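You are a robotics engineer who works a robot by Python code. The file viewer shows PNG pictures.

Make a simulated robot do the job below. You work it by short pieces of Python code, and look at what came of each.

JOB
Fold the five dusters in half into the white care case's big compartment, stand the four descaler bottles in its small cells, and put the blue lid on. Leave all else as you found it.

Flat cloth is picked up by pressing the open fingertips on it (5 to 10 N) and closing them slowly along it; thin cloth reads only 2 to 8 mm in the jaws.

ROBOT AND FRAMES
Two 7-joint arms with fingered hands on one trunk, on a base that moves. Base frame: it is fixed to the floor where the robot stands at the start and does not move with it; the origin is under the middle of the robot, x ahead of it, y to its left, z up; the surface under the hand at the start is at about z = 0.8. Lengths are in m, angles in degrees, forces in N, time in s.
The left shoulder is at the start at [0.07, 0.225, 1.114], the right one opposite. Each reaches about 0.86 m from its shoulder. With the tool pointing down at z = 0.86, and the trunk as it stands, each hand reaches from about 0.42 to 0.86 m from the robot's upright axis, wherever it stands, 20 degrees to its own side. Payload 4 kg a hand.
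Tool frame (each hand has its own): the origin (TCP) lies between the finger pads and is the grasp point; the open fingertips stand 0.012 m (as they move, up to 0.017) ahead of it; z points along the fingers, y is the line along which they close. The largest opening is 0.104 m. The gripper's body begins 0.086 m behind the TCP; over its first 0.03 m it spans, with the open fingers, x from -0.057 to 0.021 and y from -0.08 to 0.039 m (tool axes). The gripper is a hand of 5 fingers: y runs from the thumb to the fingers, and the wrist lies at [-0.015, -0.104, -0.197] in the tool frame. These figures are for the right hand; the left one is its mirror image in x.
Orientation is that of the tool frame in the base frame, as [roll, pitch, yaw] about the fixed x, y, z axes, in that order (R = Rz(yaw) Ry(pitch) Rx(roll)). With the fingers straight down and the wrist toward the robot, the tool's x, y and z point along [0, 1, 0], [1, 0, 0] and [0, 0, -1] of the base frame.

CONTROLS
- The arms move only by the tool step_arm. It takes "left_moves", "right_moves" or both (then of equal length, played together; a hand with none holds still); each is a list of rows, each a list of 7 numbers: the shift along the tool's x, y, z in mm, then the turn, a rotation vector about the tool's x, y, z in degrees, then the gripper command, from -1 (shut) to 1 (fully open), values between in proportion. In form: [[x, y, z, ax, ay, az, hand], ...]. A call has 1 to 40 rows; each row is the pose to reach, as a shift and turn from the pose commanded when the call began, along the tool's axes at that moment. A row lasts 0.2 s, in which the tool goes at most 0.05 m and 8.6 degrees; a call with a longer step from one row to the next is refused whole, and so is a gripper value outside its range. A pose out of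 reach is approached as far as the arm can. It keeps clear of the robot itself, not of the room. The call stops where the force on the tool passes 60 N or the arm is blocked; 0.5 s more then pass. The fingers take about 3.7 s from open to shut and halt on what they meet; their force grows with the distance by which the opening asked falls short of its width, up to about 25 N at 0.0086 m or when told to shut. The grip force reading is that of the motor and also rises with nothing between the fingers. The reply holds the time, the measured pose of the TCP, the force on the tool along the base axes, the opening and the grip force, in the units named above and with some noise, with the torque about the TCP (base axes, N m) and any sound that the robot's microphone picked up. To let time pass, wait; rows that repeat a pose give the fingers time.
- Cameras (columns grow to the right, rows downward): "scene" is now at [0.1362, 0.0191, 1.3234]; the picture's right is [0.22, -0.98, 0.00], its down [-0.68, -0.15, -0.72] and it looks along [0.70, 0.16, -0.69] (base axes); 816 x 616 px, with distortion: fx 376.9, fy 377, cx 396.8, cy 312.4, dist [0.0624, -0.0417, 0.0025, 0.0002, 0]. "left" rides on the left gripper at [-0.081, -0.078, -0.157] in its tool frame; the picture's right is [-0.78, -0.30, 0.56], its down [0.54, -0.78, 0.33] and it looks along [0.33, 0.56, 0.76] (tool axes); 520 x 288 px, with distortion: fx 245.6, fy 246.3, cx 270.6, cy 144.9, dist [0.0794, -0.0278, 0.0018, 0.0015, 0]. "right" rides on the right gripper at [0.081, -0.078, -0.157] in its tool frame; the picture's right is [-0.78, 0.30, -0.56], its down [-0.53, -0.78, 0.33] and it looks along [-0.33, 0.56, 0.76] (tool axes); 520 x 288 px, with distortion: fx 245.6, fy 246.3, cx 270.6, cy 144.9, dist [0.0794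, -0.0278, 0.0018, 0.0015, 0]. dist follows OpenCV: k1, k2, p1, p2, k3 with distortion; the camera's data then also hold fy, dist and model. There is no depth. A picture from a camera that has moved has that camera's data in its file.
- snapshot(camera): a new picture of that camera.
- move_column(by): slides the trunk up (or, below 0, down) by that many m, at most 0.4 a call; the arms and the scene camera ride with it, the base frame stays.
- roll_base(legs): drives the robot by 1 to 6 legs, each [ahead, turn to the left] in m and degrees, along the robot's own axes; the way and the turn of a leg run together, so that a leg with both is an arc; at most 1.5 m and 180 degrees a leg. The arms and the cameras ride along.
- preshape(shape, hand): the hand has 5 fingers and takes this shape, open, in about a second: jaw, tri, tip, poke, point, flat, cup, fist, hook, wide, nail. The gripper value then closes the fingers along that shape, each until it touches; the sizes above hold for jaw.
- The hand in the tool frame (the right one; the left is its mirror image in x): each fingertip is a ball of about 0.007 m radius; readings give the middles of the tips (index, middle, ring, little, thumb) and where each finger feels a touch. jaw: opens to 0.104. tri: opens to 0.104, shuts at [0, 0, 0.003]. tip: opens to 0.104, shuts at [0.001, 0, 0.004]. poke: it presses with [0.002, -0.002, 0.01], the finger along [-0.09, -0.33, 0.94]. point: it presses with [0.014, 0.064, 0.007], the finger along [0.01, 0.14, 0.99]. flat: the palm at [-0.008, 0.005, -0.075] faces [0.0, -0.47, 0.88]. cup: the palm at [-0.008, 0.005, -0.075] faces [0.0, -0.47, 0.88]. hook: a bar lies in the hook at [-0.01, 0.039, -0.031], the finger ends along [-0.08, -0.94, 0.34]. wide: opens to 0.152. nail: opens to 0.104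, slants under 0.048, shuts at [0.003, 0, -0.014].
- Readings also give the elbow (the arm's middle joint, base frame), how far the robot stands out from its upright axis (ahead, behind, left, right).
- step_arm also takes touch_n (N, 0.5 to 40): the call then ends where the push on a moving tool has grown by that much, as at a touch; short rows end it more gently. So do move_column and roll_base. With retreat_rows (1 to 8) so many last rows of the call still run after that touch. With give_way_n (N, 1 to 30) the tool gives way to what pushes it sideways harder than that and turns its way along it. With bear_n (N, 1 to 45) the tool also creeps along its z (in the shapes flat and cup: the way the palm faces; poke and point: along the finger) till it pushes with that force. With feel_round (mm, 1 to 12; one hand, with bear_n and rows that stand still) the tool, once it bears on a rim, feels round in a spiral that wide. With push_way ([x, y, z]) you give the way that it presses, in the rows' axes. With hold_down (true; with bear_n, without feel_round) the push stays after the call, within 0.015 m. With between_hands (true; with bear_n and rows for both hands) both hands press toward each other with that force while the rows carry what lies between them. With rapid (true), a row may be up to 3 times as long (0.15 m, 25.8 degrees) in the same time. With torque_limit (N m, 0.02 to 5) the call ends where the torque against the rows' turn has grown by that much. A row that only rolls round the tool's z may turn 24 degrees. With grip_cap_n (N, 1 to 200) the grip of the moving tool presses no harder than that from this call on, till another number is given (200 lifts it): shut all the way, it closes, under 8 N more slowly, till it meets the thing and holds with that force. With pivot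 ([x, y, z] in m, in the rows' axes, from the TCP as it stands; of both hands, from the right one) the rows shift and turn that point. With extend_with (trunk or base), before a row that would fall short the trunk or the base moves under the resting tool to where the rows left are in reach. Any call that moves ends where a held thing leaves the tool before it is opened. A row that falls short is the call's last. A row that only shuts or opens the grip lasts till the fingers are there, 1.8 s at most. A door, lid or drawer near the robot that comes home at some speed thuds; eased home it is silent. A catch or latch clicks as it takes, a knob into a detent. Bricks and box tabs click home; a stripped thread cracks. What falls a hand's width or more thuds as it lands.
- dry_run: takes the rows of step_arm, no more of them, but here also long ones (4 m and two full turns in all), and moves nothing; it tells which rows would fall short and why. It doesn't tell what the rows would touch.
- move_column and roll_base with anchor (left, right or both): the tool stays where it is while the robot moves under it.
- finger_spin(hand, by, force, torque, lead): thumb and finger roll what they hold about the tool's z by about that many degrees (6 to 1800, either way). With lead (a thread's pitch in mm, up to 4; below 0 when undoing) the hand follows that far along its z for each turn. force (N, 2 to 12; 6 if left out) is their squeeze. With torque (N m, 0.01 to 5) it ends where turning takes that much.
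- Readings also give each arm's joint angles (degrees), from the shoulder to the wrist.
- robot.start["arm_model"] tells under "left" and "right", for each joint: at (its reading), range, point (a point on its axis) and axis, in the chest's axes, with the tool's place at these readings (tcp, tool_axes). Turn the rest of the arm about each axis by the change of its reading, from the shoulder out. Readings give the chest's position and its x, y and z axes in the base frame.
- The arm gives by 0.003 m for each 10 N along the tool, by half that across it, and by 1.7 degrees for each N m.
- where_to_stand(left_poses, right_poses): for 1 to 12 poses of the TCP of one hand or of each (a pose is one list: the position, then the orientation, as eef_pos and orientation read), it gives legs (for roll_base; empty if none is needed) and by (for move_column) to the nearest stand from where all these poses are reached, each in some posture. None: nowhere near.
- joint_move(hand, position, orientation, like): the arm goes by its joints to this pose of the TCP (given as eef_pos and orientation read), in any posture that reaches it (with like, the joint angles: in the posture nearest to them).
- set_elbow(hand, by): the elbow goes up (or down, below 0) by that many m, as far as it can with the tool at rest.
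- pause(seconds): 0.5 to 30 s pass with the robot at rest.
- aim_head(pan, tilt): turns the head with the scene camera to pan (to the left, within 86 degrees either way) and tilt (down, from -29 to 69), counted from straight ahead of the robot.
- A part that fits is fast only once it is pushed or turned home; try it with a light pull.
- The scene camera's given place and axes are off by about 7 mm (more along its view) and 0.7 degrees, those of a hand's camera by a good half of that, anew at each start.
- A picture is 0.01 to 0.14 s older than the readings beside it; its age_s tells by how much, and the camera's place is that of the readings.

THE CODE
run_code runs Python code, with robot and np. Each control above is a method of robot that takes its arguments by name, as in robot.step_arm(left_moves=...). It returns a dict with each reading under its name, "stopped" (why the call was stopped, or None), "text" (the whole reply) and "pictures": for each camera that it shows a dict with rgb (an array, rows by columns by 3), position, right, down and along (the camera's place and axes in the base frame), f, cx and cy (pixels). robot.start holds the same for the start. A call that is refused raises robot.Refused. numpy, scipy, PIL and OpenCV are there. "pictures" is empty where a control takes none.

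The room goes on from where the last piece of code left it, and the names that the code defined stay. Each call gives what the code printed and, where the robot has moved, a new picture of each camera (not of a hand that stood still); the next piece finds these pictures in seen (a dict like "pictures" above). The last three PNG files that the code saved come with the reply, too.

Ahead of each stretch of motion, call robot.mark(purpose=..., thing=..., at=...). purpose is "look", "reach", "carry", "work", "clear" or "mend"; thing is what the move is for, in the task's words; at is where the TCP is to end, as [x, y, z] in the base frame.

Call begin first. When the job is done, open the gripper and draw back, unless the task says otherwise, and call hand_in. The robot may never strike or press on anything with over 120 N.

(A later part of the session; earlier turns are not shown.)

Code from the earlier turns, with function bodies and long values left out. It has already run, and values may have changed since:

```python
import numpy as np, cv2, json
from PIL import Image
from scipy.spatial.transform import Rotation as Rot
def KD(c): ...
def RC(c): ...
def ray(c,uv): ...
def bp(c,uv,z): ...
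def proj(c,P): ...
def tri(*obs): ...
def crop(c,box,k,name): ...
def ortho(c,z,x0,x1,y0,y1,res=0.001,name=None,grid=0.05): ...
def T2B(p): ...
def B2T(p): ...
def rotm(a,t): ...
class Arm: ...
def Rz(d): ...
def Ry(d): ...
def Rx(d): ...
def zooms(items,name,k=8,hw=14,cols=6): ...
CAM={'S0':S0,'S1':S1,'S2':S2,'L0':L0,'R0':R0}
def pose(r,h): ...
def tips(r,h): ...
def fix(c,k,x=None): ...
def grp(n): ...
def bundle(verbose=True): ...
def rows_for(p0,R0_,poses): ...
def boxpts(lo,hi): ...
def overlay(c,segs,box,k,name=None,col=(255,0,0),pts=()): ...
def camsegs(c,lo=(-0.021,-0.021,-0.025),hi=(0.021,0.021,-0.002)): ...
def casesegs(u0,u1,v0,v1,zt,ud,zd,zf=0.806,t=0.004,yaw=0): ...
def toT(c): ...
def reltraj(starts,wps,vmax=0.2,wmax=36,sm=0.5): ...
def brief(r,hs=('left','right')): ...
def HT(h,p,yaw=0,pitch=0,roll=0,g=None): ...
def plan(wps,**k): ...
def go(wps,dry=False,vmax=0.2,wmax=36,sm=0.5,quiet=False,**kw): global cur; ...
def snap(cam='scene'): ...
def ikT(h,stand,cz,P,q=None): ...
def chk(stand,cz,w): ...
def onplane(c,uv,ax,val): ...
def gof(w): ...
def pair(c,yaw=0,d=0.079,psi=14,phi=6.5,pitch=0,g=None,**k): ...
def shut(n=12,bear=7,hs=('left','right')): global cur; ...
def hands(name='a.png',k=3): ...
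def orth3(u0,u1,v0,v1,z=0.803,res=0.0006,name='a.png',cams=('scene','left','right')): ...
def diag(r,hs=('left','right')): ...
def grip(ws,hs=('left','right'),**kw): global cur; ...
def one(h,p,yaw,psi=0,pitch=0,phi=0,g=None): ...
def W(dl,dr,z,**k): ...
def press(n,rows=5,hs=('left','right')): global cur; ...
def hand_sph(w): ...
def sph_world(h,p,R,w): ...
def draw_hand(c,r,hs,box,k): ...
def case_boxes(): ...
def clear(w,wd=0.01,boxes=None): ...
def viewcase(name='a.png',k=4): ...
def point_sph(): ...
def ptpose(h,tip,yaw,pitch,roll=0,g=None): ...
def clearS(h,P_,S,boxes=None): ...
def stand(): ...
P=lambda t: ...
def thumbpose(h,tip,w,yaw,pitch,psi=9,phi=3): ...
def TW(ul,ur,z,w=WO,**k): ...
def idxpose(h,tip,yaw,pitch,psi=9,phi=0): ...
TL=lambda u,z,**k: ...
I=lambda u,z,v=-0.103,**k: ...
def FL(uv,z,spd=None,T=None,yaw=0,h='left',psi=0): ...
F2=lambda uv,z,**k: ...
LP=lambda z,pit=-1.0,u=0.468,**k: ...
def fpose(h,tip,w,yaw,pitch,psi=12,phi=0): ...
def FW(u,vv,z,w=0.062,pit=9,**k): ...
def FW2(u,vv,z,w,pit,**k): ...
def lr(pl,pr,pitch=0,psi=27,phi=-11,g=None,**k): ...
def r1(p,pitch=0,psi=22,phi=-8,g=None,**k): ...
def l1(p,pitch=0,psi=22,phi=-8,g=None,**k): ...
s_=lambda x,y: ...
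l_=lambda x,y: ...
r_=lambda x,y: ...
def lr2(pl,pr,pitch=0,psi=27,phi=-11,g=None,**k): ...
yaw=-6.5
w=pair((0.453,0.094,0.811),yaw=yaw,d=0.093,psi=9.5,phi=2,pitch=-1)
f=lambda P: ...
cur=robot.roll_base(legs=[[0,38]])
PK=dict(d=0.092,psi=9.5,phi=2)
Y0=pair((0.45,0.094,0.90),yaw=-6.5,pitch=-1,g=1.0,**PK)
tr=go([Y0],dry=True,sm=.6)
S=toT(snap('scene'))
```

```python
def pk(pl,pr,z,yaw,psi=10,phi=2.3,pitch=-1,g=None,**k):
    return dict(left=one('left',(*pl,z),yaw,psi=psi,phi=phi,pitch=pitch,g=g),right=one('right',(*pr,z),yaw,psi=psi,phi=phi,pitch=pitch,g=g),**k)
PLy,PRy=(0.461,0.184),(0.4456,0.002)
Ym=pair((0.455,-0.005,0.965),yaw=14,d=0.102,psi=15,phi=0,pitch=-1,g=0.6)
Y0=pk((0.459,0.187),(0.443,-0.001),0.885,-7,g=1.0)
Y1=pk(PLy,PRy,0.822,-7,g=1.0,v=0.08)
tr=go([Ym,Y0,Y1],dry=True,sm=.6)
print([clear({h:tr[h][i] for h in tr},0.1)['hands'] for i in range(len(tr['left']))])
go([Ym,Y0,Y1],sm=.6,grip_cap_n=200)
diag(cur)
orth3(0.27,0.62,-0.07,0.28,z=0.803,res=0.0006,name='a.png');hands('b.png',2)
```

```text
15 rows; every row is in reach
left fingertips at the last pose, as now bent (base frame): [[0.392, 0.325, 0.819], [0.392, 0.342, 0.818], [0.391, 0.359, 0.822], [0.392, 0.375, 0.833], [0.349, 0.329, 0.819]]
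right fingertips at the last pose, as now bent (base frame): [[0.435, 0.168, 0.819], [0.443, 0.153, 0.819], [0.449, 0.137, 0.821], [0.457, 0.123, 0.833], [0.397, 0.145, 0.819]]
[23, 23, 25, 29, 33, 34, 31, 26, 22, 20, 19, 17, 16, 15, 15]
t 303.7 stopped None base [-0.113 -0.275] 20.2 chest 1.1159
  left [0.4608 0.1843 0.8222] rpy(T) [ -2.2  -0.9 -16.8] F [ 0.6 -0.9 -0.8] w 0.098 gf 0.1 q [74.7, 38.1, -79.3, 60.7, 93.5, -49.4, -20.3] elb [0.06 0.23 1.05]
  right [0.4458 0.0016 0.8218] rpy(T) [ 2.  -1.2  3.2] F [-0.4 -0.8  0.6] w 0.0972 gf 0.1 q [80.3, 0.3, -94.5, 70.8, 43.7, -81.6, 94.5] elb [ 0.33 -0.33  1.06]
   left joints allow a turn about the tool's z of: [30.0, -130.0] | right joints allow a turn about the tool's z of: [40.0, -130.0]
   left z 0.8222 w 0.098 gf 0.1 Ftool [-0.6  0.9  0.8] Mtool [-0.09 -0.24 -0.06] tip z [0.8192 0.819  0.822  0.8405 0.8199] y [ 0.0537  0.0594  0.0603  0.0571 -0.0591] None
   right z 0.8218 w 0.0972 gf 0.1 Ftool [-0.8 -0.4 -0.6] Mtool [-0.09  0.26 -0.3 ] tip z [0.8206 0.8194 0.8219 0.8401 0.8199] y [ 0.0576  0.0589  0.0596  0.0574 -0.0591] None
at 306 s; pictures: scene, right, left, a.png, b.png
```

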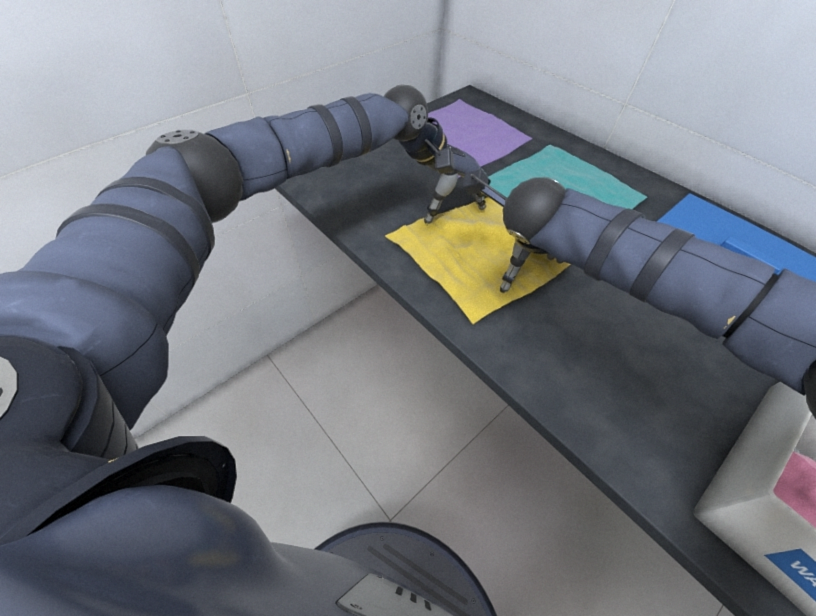

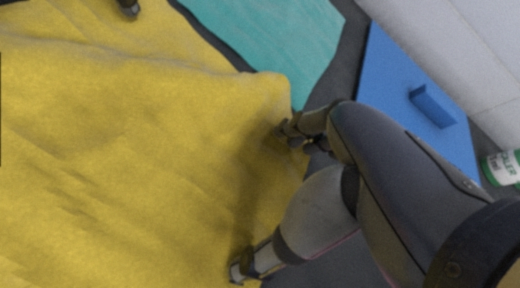

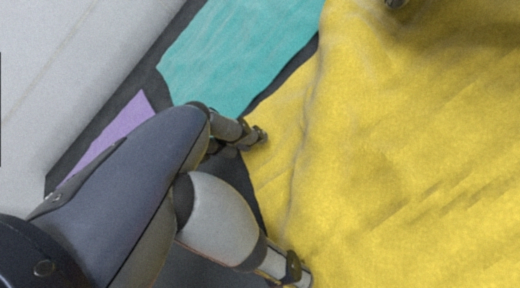

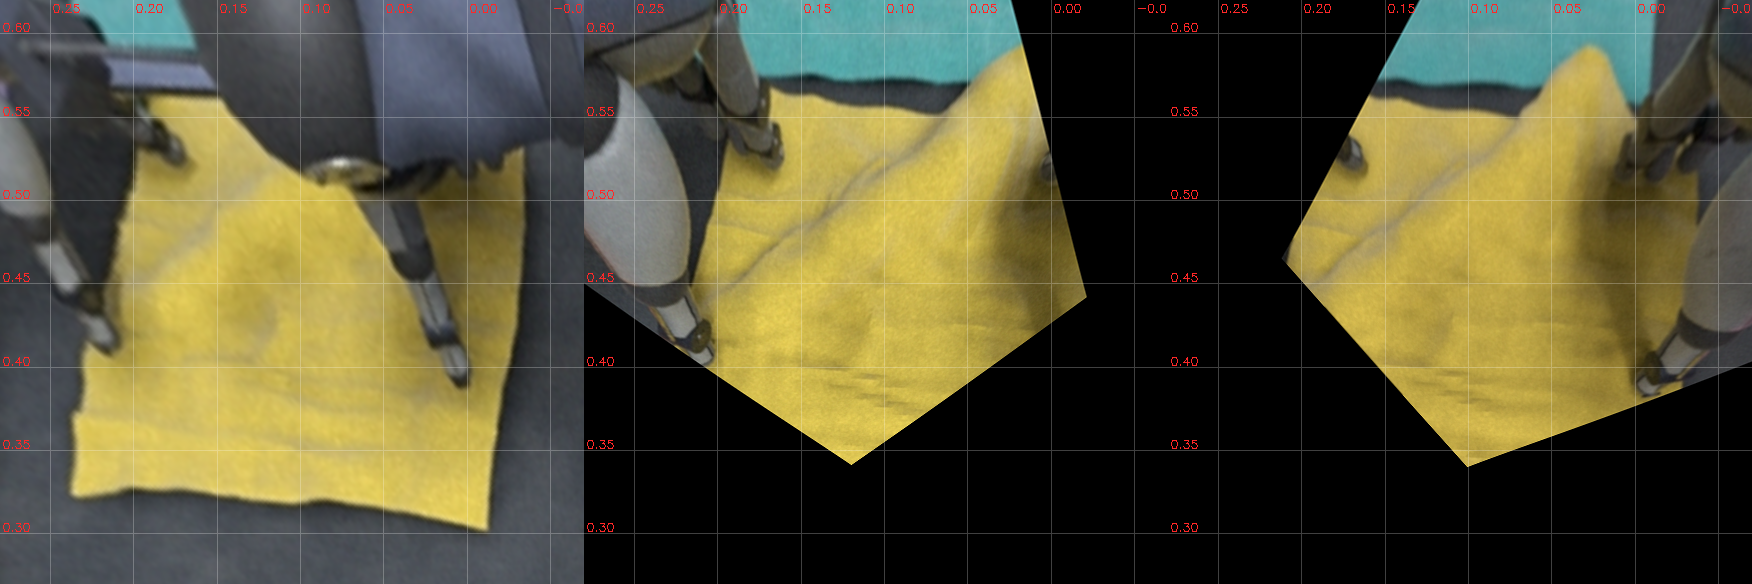

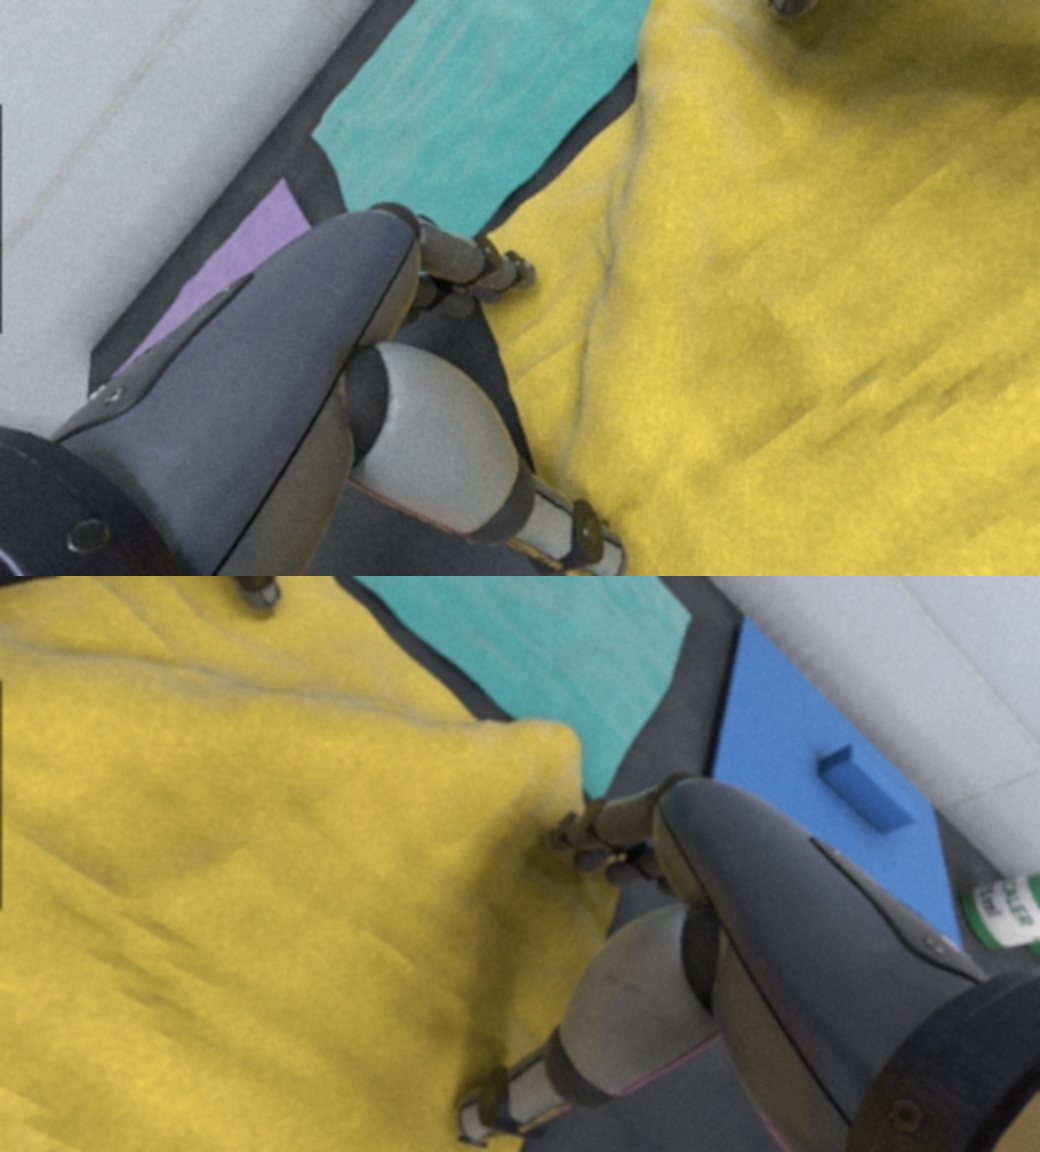

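```python
robot.mark(purpose='work',thing='yellow duster',at=list(map(float,T2B((0.453,0.094,0.811)))))
w=lambda **k:pk(PLy,PRy,0.811,-7,g=1.0,**k)
go([w(T=.3),w(T=1.2)],sm=.2,bear_n=7.5,quiet=True);diag(cur)
grip([0.098,0.092,0.086,0.08,0.074])
orth3(0.27,0.62,-0.07,0.28,z=0.803,res=0.0006,name='a.png');hands('b.png',2)
```

```text
left z 0.8106 w 0.0948 gf 0.0 Ftool [ 1.  -3.3 -6.4] Mtool [-0.26 -0.08 -0.17] tip z [0.8081 0.8081 0.8114 0.83   0.8082] y [ 0.0537  0.0594  0.0603  0.0571 -0.059 ] None
   right z 0.8108 w 0.0944 gf 0.0 Ftool [-2.6 -0.2 -6.5] Mtool [ 0.07  0.28 -0.31] tip z [0.8098 0.8078 0.8108 0.829  0.8087] y [ 0.0576  0.0606  0.0596  0.0574 -0.0563] None
310.9 None
   left z 0.8116 w 0.0388 gf 0.6 Ftool [ 0.   5.1 -7.8] Mtool [-0.24 -0.    0.03] tip z [0.8089 0.8095 0.8113 0.823  0.8095] y [ 0.0281  0.0342  0.0242  0.0275 -0.0155] None
   right z 0.8121 w 0.078 gf 20.1 Ftool [-2.7 -3.  -8.6] Mtool [ 0.47  0.55 -0.24] tip z [0.8087 0.8087 0.8116 0.8236 0.8084] y [ 0.038   0.0455  0.0407  0.042  -0.0472] None
at 312 s; pictures: scene, right, left, a.png, b.png
```

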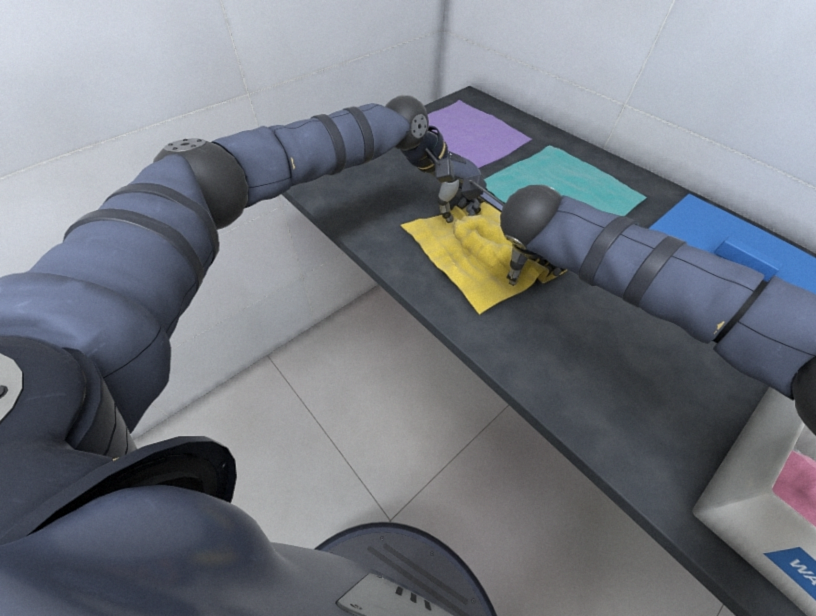

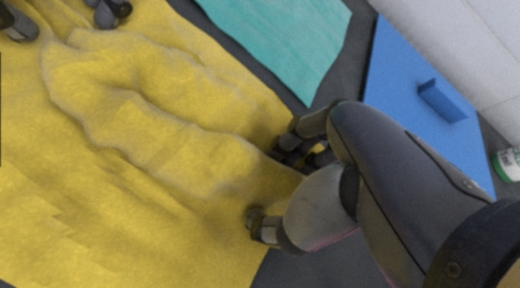

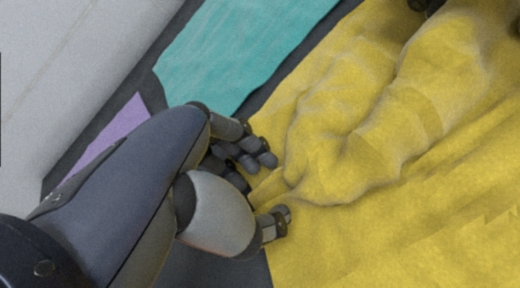

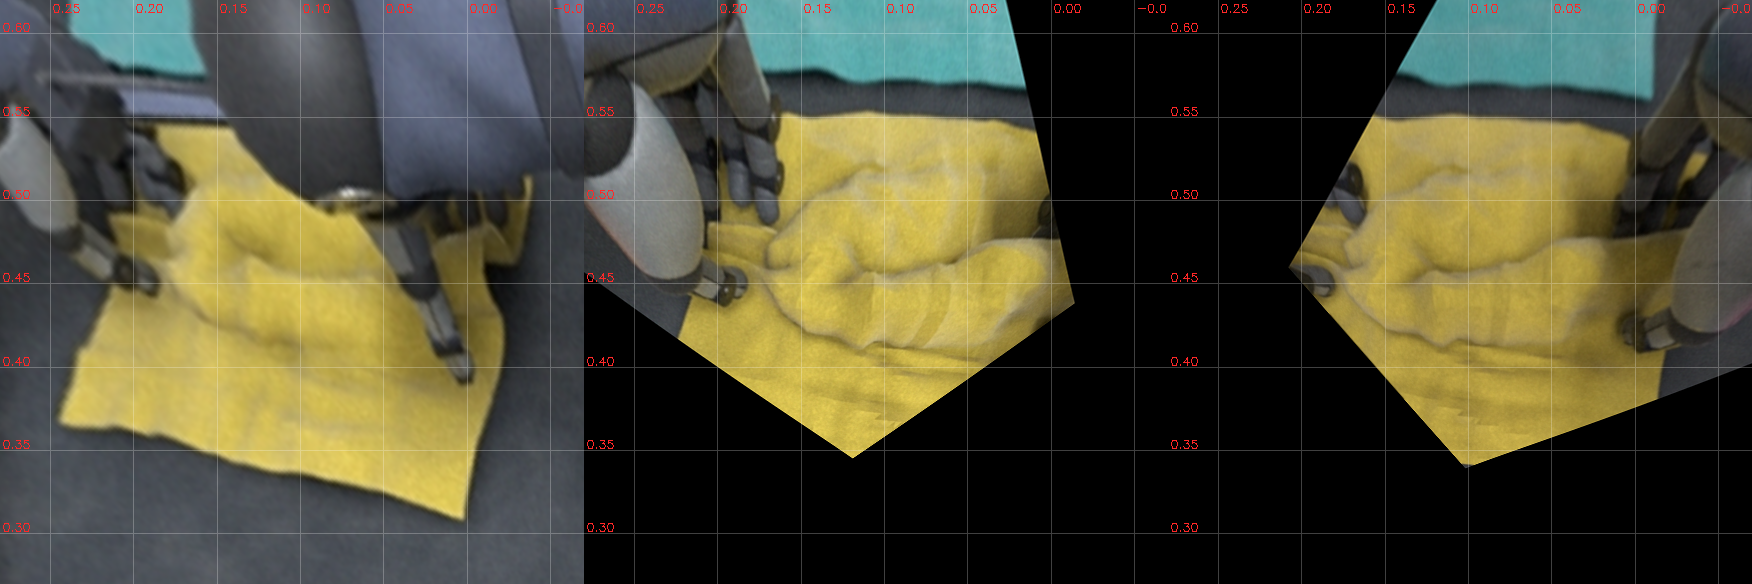

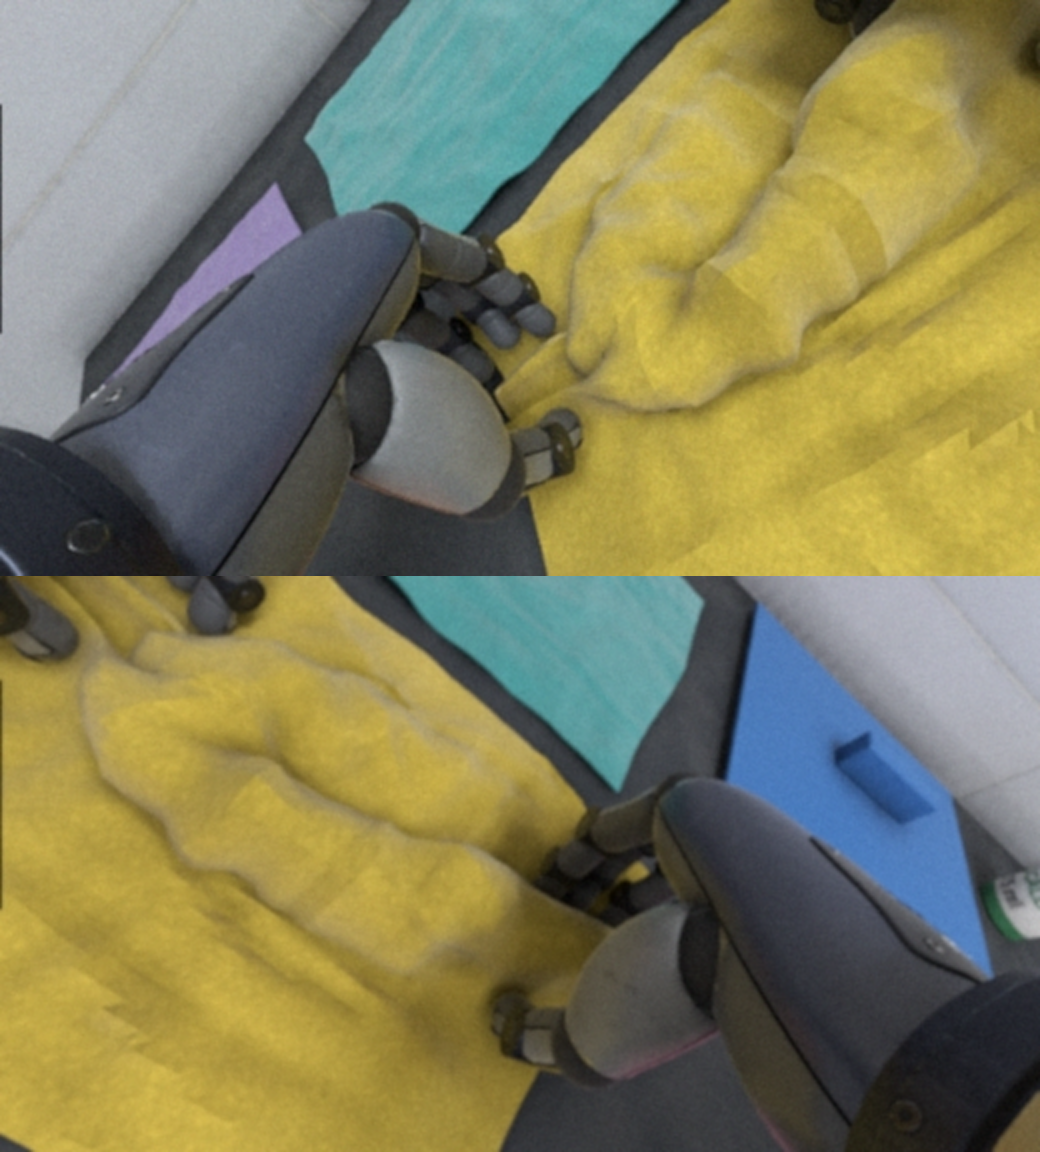

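```python
r=robot.snapshot(camera='left');print([k for k in r.keys()])
if 'right_grip_width' in r: diag(r)
S=toT(snap('scene'));L=toT(snap('left'));R_=toT(snap('right'))
Image.fromarray(np.hstack([overlay(L,[],(220,120,340,250),7),overlay(R_,[],(210,120,340,250),7)])).save('a.png')
Image.fromarray(overlay(S,[],(390,185,590,325),8)).save('b.png')
orth3(0.27,0.62,-0.07,0.28,z=0.803,res=0.0006,name='c.png')
```

```text
['stopped', 'text', 'taken', 'pictures']
at 312 s; pictures: a.png, b.png, c.png
```

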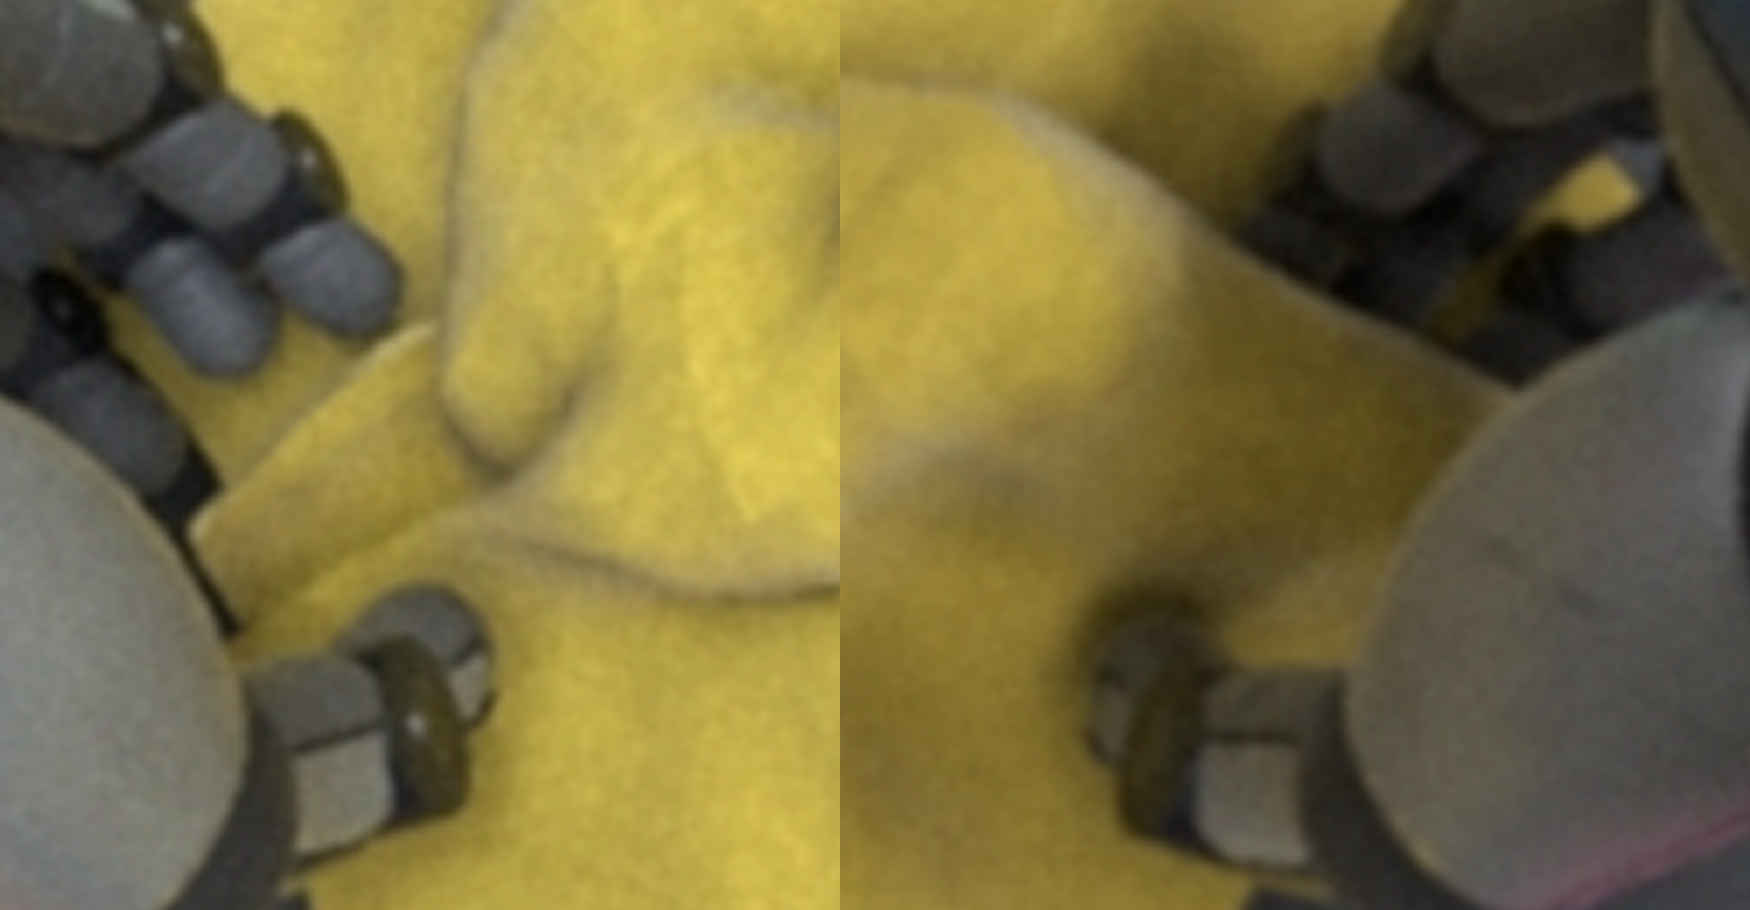

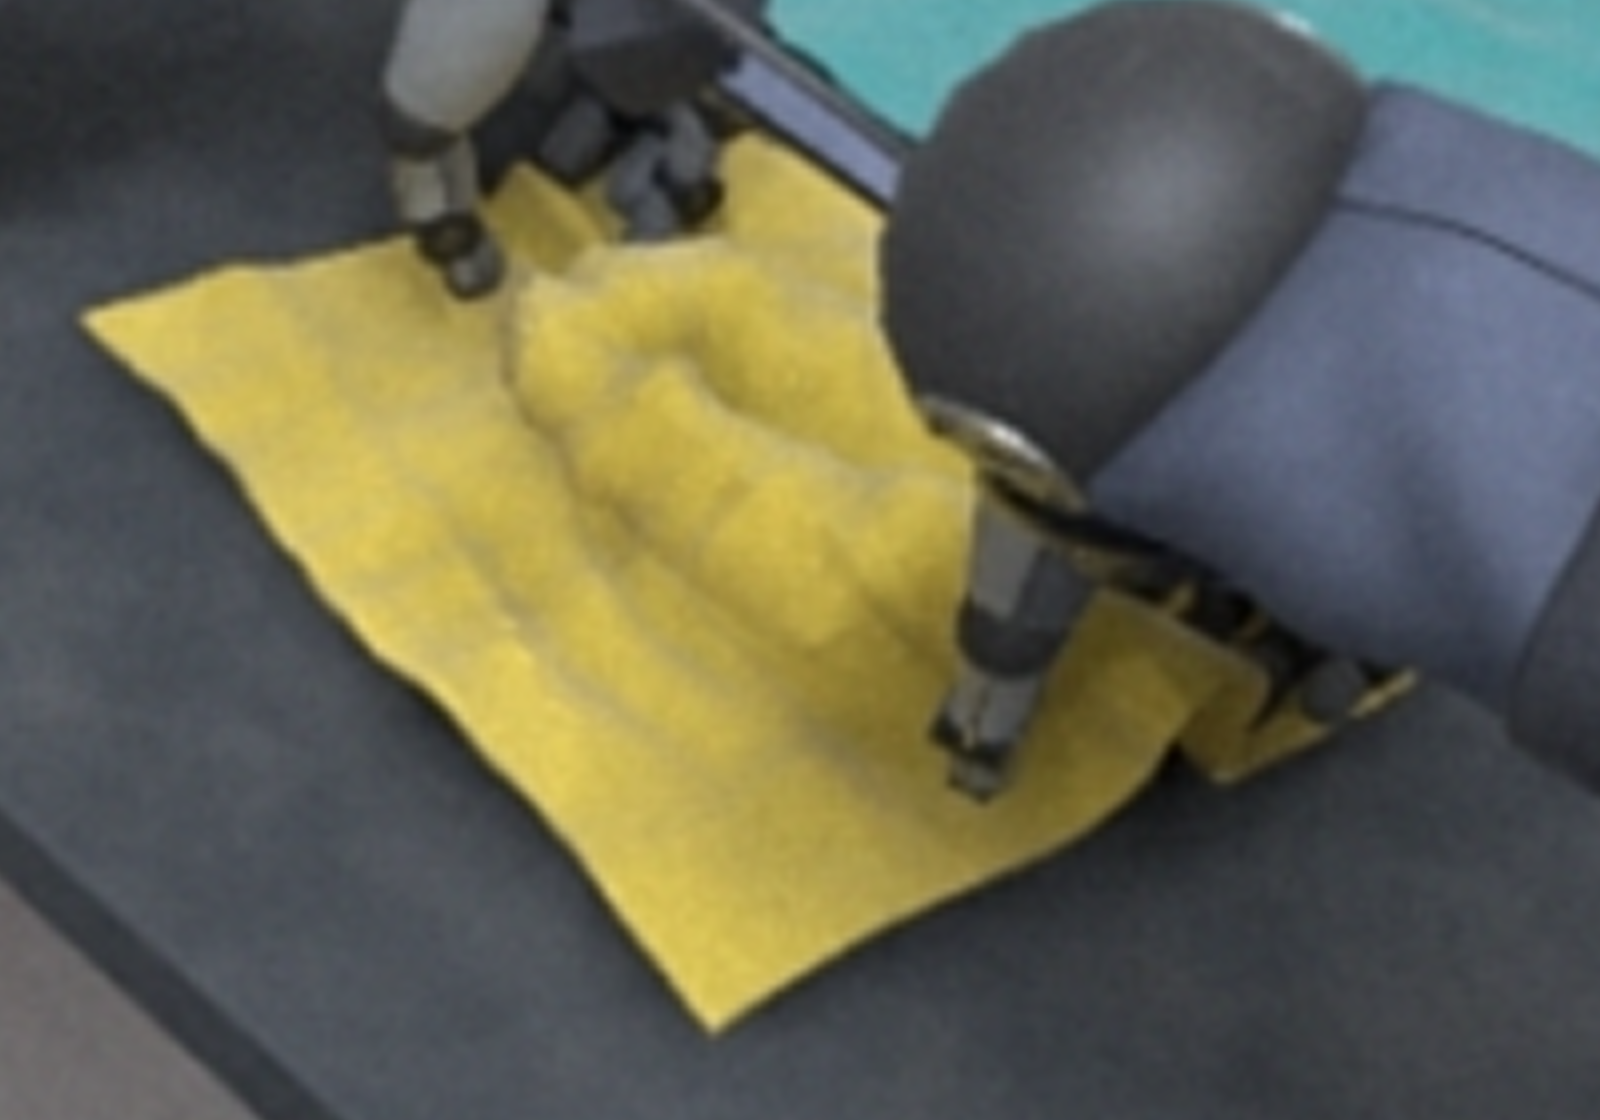

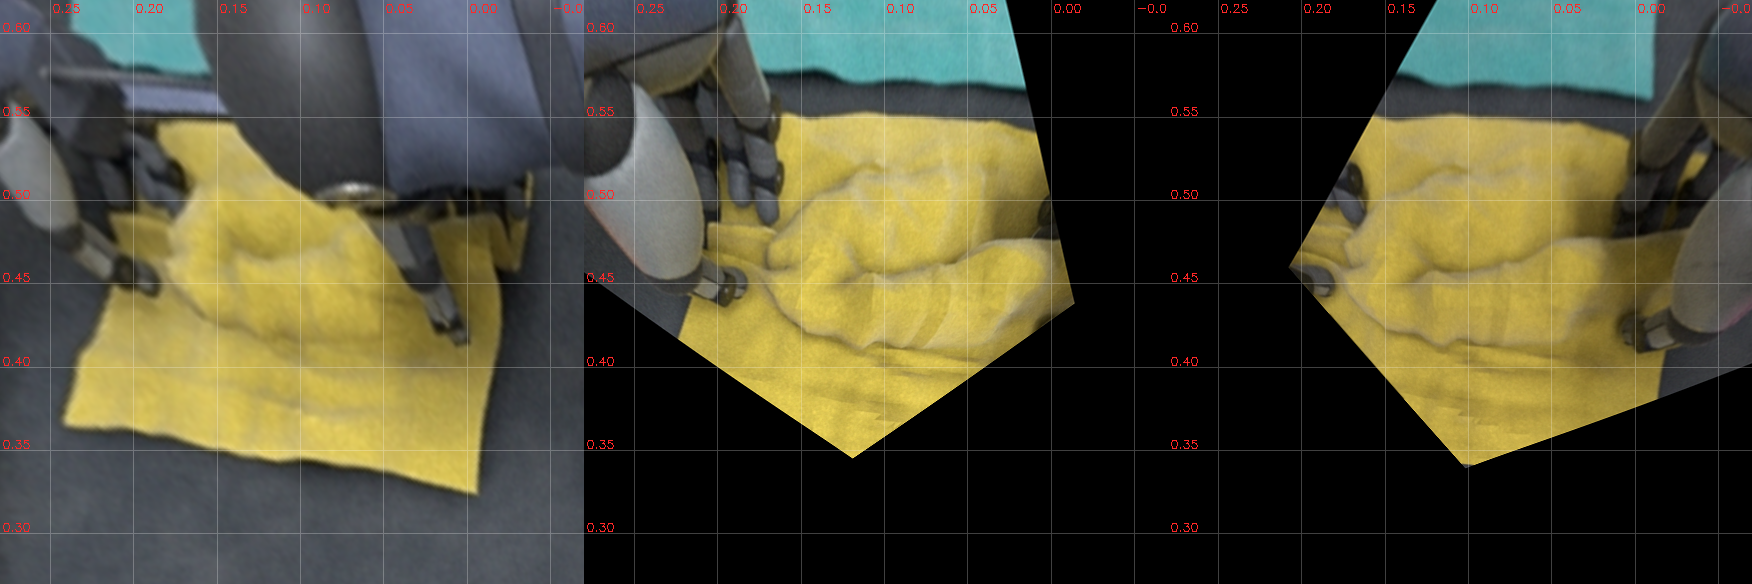

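```python
grip([0.04,0.03,0.02,0.01,0,0],hs=('right',),grip_cap_n=12)
diag(cur,('left',))
if 0.003<cur['right_grip_width']<0.02:
    go([dict(right=one('right',(0.448,0.008,0.868),-7,psi=12,phi=2.3,pitch=-1),v=0.05)],sm=.3)
orth3(0.27,0.62,-0.07,0.28,z=0.803,res=0.0006,name='a.png');hands('b.png',2)
S=toT(snap('scene'));Image.fromarray(overlay(S,[],(390,175,590,325),8)).save('c.png')
```

```text
313.2 None
   right z 0.8116 w 0.018 gf 12.0 Ftool [ 0.   3.9 -6.9] Mtool [-0.32  0.24 -0.23] tip z [0.8098 0.8093 0.8092 0.8218 0.8132] y [ 0.0095  0.0178  0.0118  0.0145 -0.004 ] None
   left z 0.8118 w 0.038 gf 0.6 Ftool [ -0.6   2.9 -10.3] Mtool [-0.07 -0.06  0.17] tip z [0.809  0.8085 0.8113 0.8228 0.809 ] y [ 0.0281  0.032   0.0242  0.0267 -0.0179] None
t 316.2 stopped None base [-0.113 -0.275] 20.2 chest 1.1159
  right [0.4462 0.009  0.8624] rpy(T) [ 2.1 -0.5  4.8] F [-0.5 -0.6 -0.5] w 0.0056 gf 11.9 q [82.9, -0.1, -90.5, 70.6, 46.0, -83.9, 90.0] elb [ 0.33 -0.33  1.08]
   right joints allow a turn about the tool's z of: [40.0, -120.0]
at 316 s; pictures: scene, right, a.png, b.png, c.png
```

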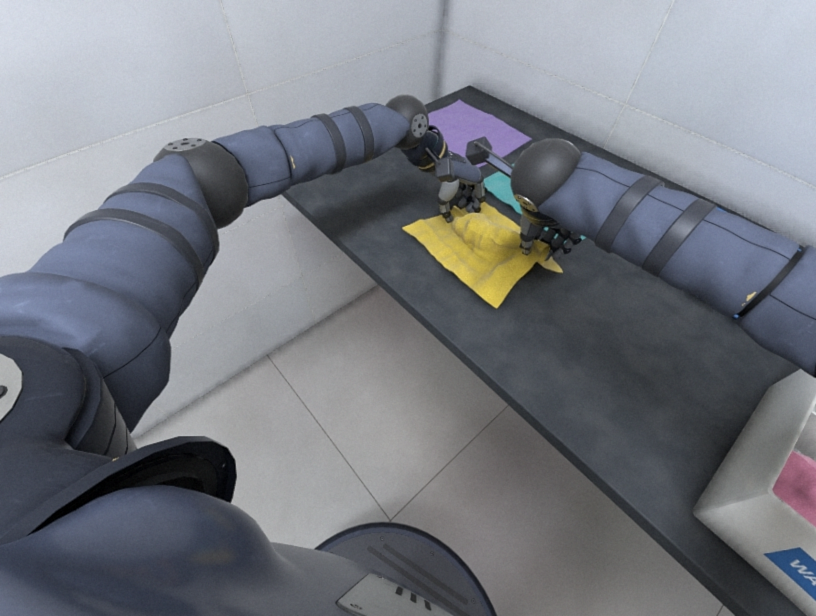

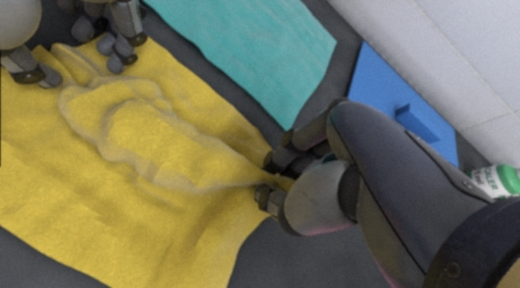

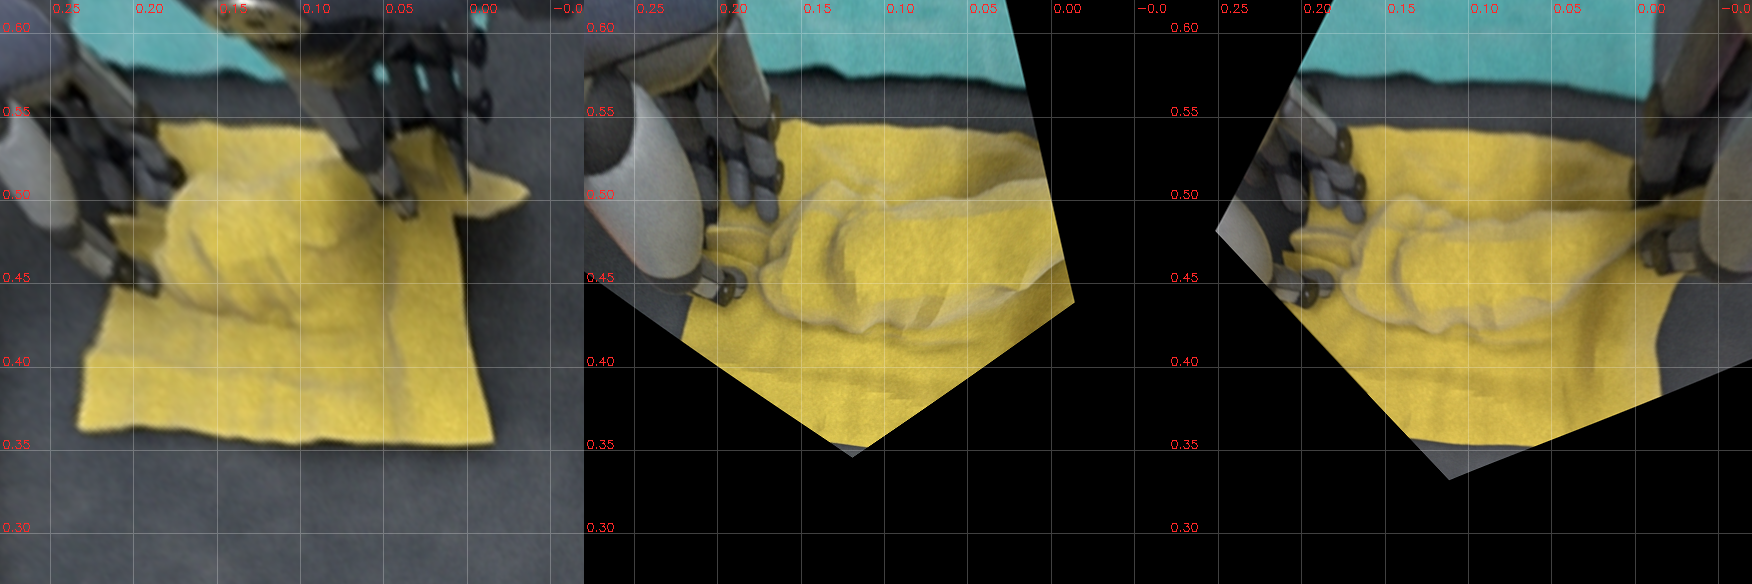

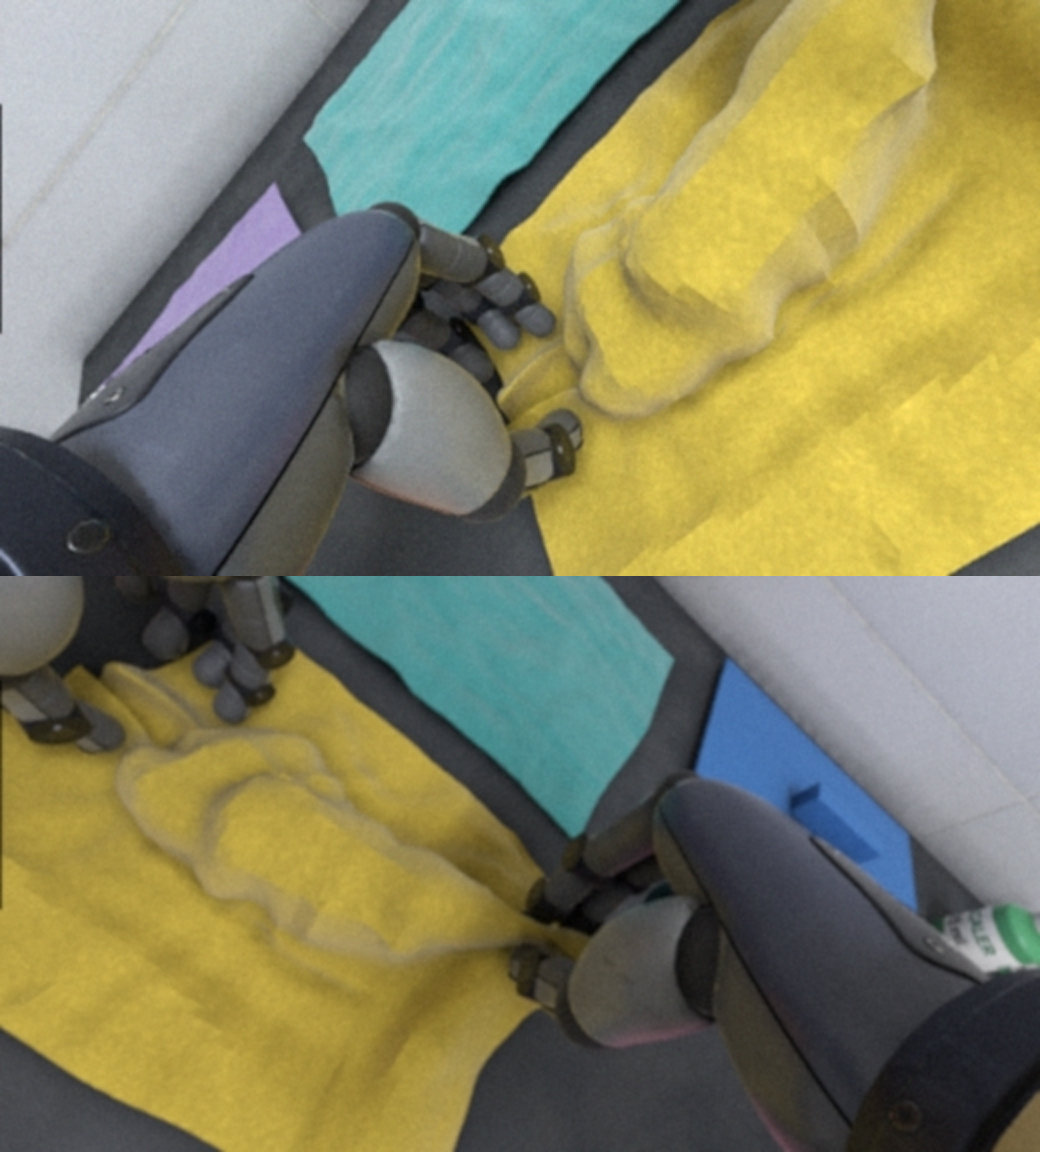

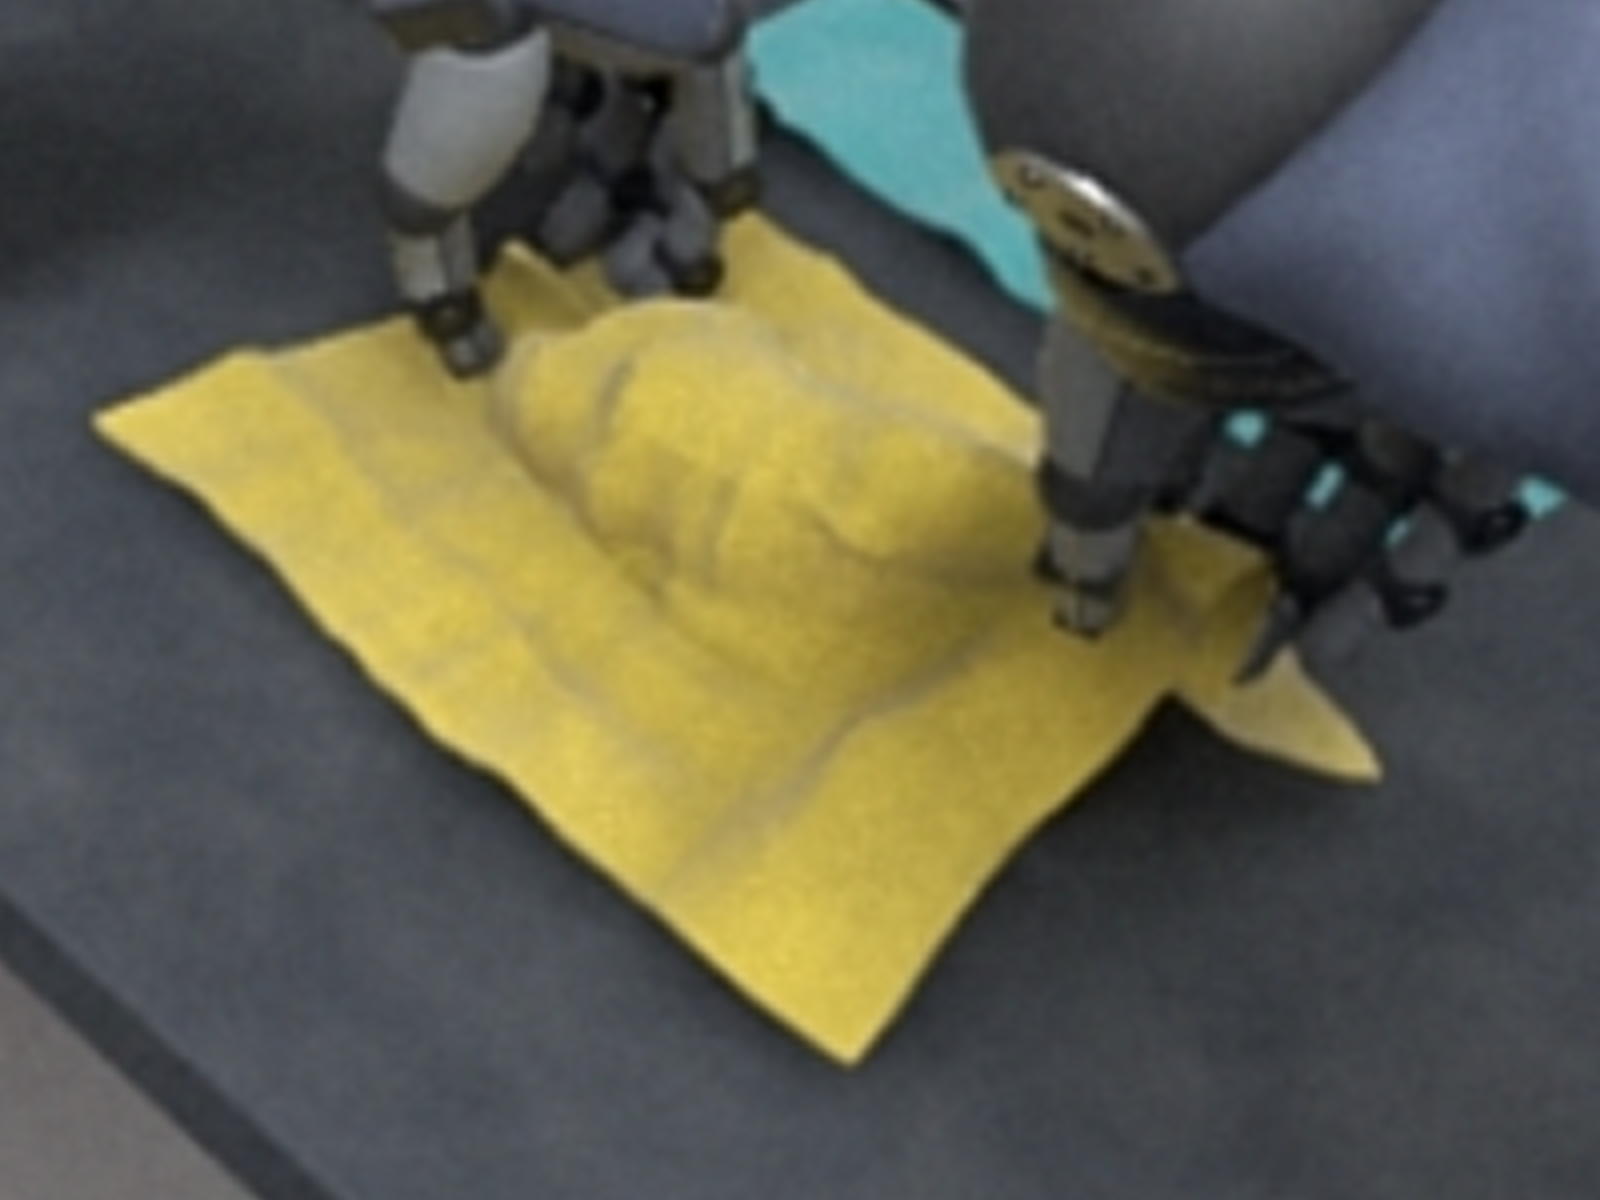

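```python
Rn=(*pose(cur,'right'),-1)
g=gof(0.058)
B1=dict(left=one('left',(0.461,0.184,0.838),-7,psi=10,phi=3,pitch=-1,g=gof(0.045)),v=0.05)
B2=dict(left=one('left',(0.462,0.158,0.842),-7,psi=5,phi=4,pitch=-1,g=g),v=0.05)
B3=dict(left=one('left',(0.462,0.155,0.8125),-7,psi=4,phi=3,pitch=-1,g=g),v=0.04)
tr=go([B1,B2,B3],dry=True,sm=.3)
print([clear({'left':t,'right':Rn},0.05)['hands'] for t in tr['left']])
for zz in (0.875,0.885):
  Rm=one('right',(0.446,0.016,zz),-7,psi=20,phi=2.3,pitch=-1)
  print([clear({'left':t,'right':Rm},0.05)['hands'] for t in tr['left']])
```

```text
11 rows; every row is in reach
left fingertips at the last pose, as now bent (base frame): [[0.407, 0.303, 0.801], [0.408, 0.32, 0.8], [0.398, 0.335, 0.802], [0.397, 0.352, 0.815], [0.361, 0.301, 0.803]]
[32, 27, 22, 15, 4, -6, -5, -1, 4, 9, 12]
[44, 38, 32, 24, 14, 7, 8, 16, 20, 26, 28]
[52, 45, 38, 31, 22, 15, 18, 23, 29, 34, 37]
at 316 s; pictures: scene
```

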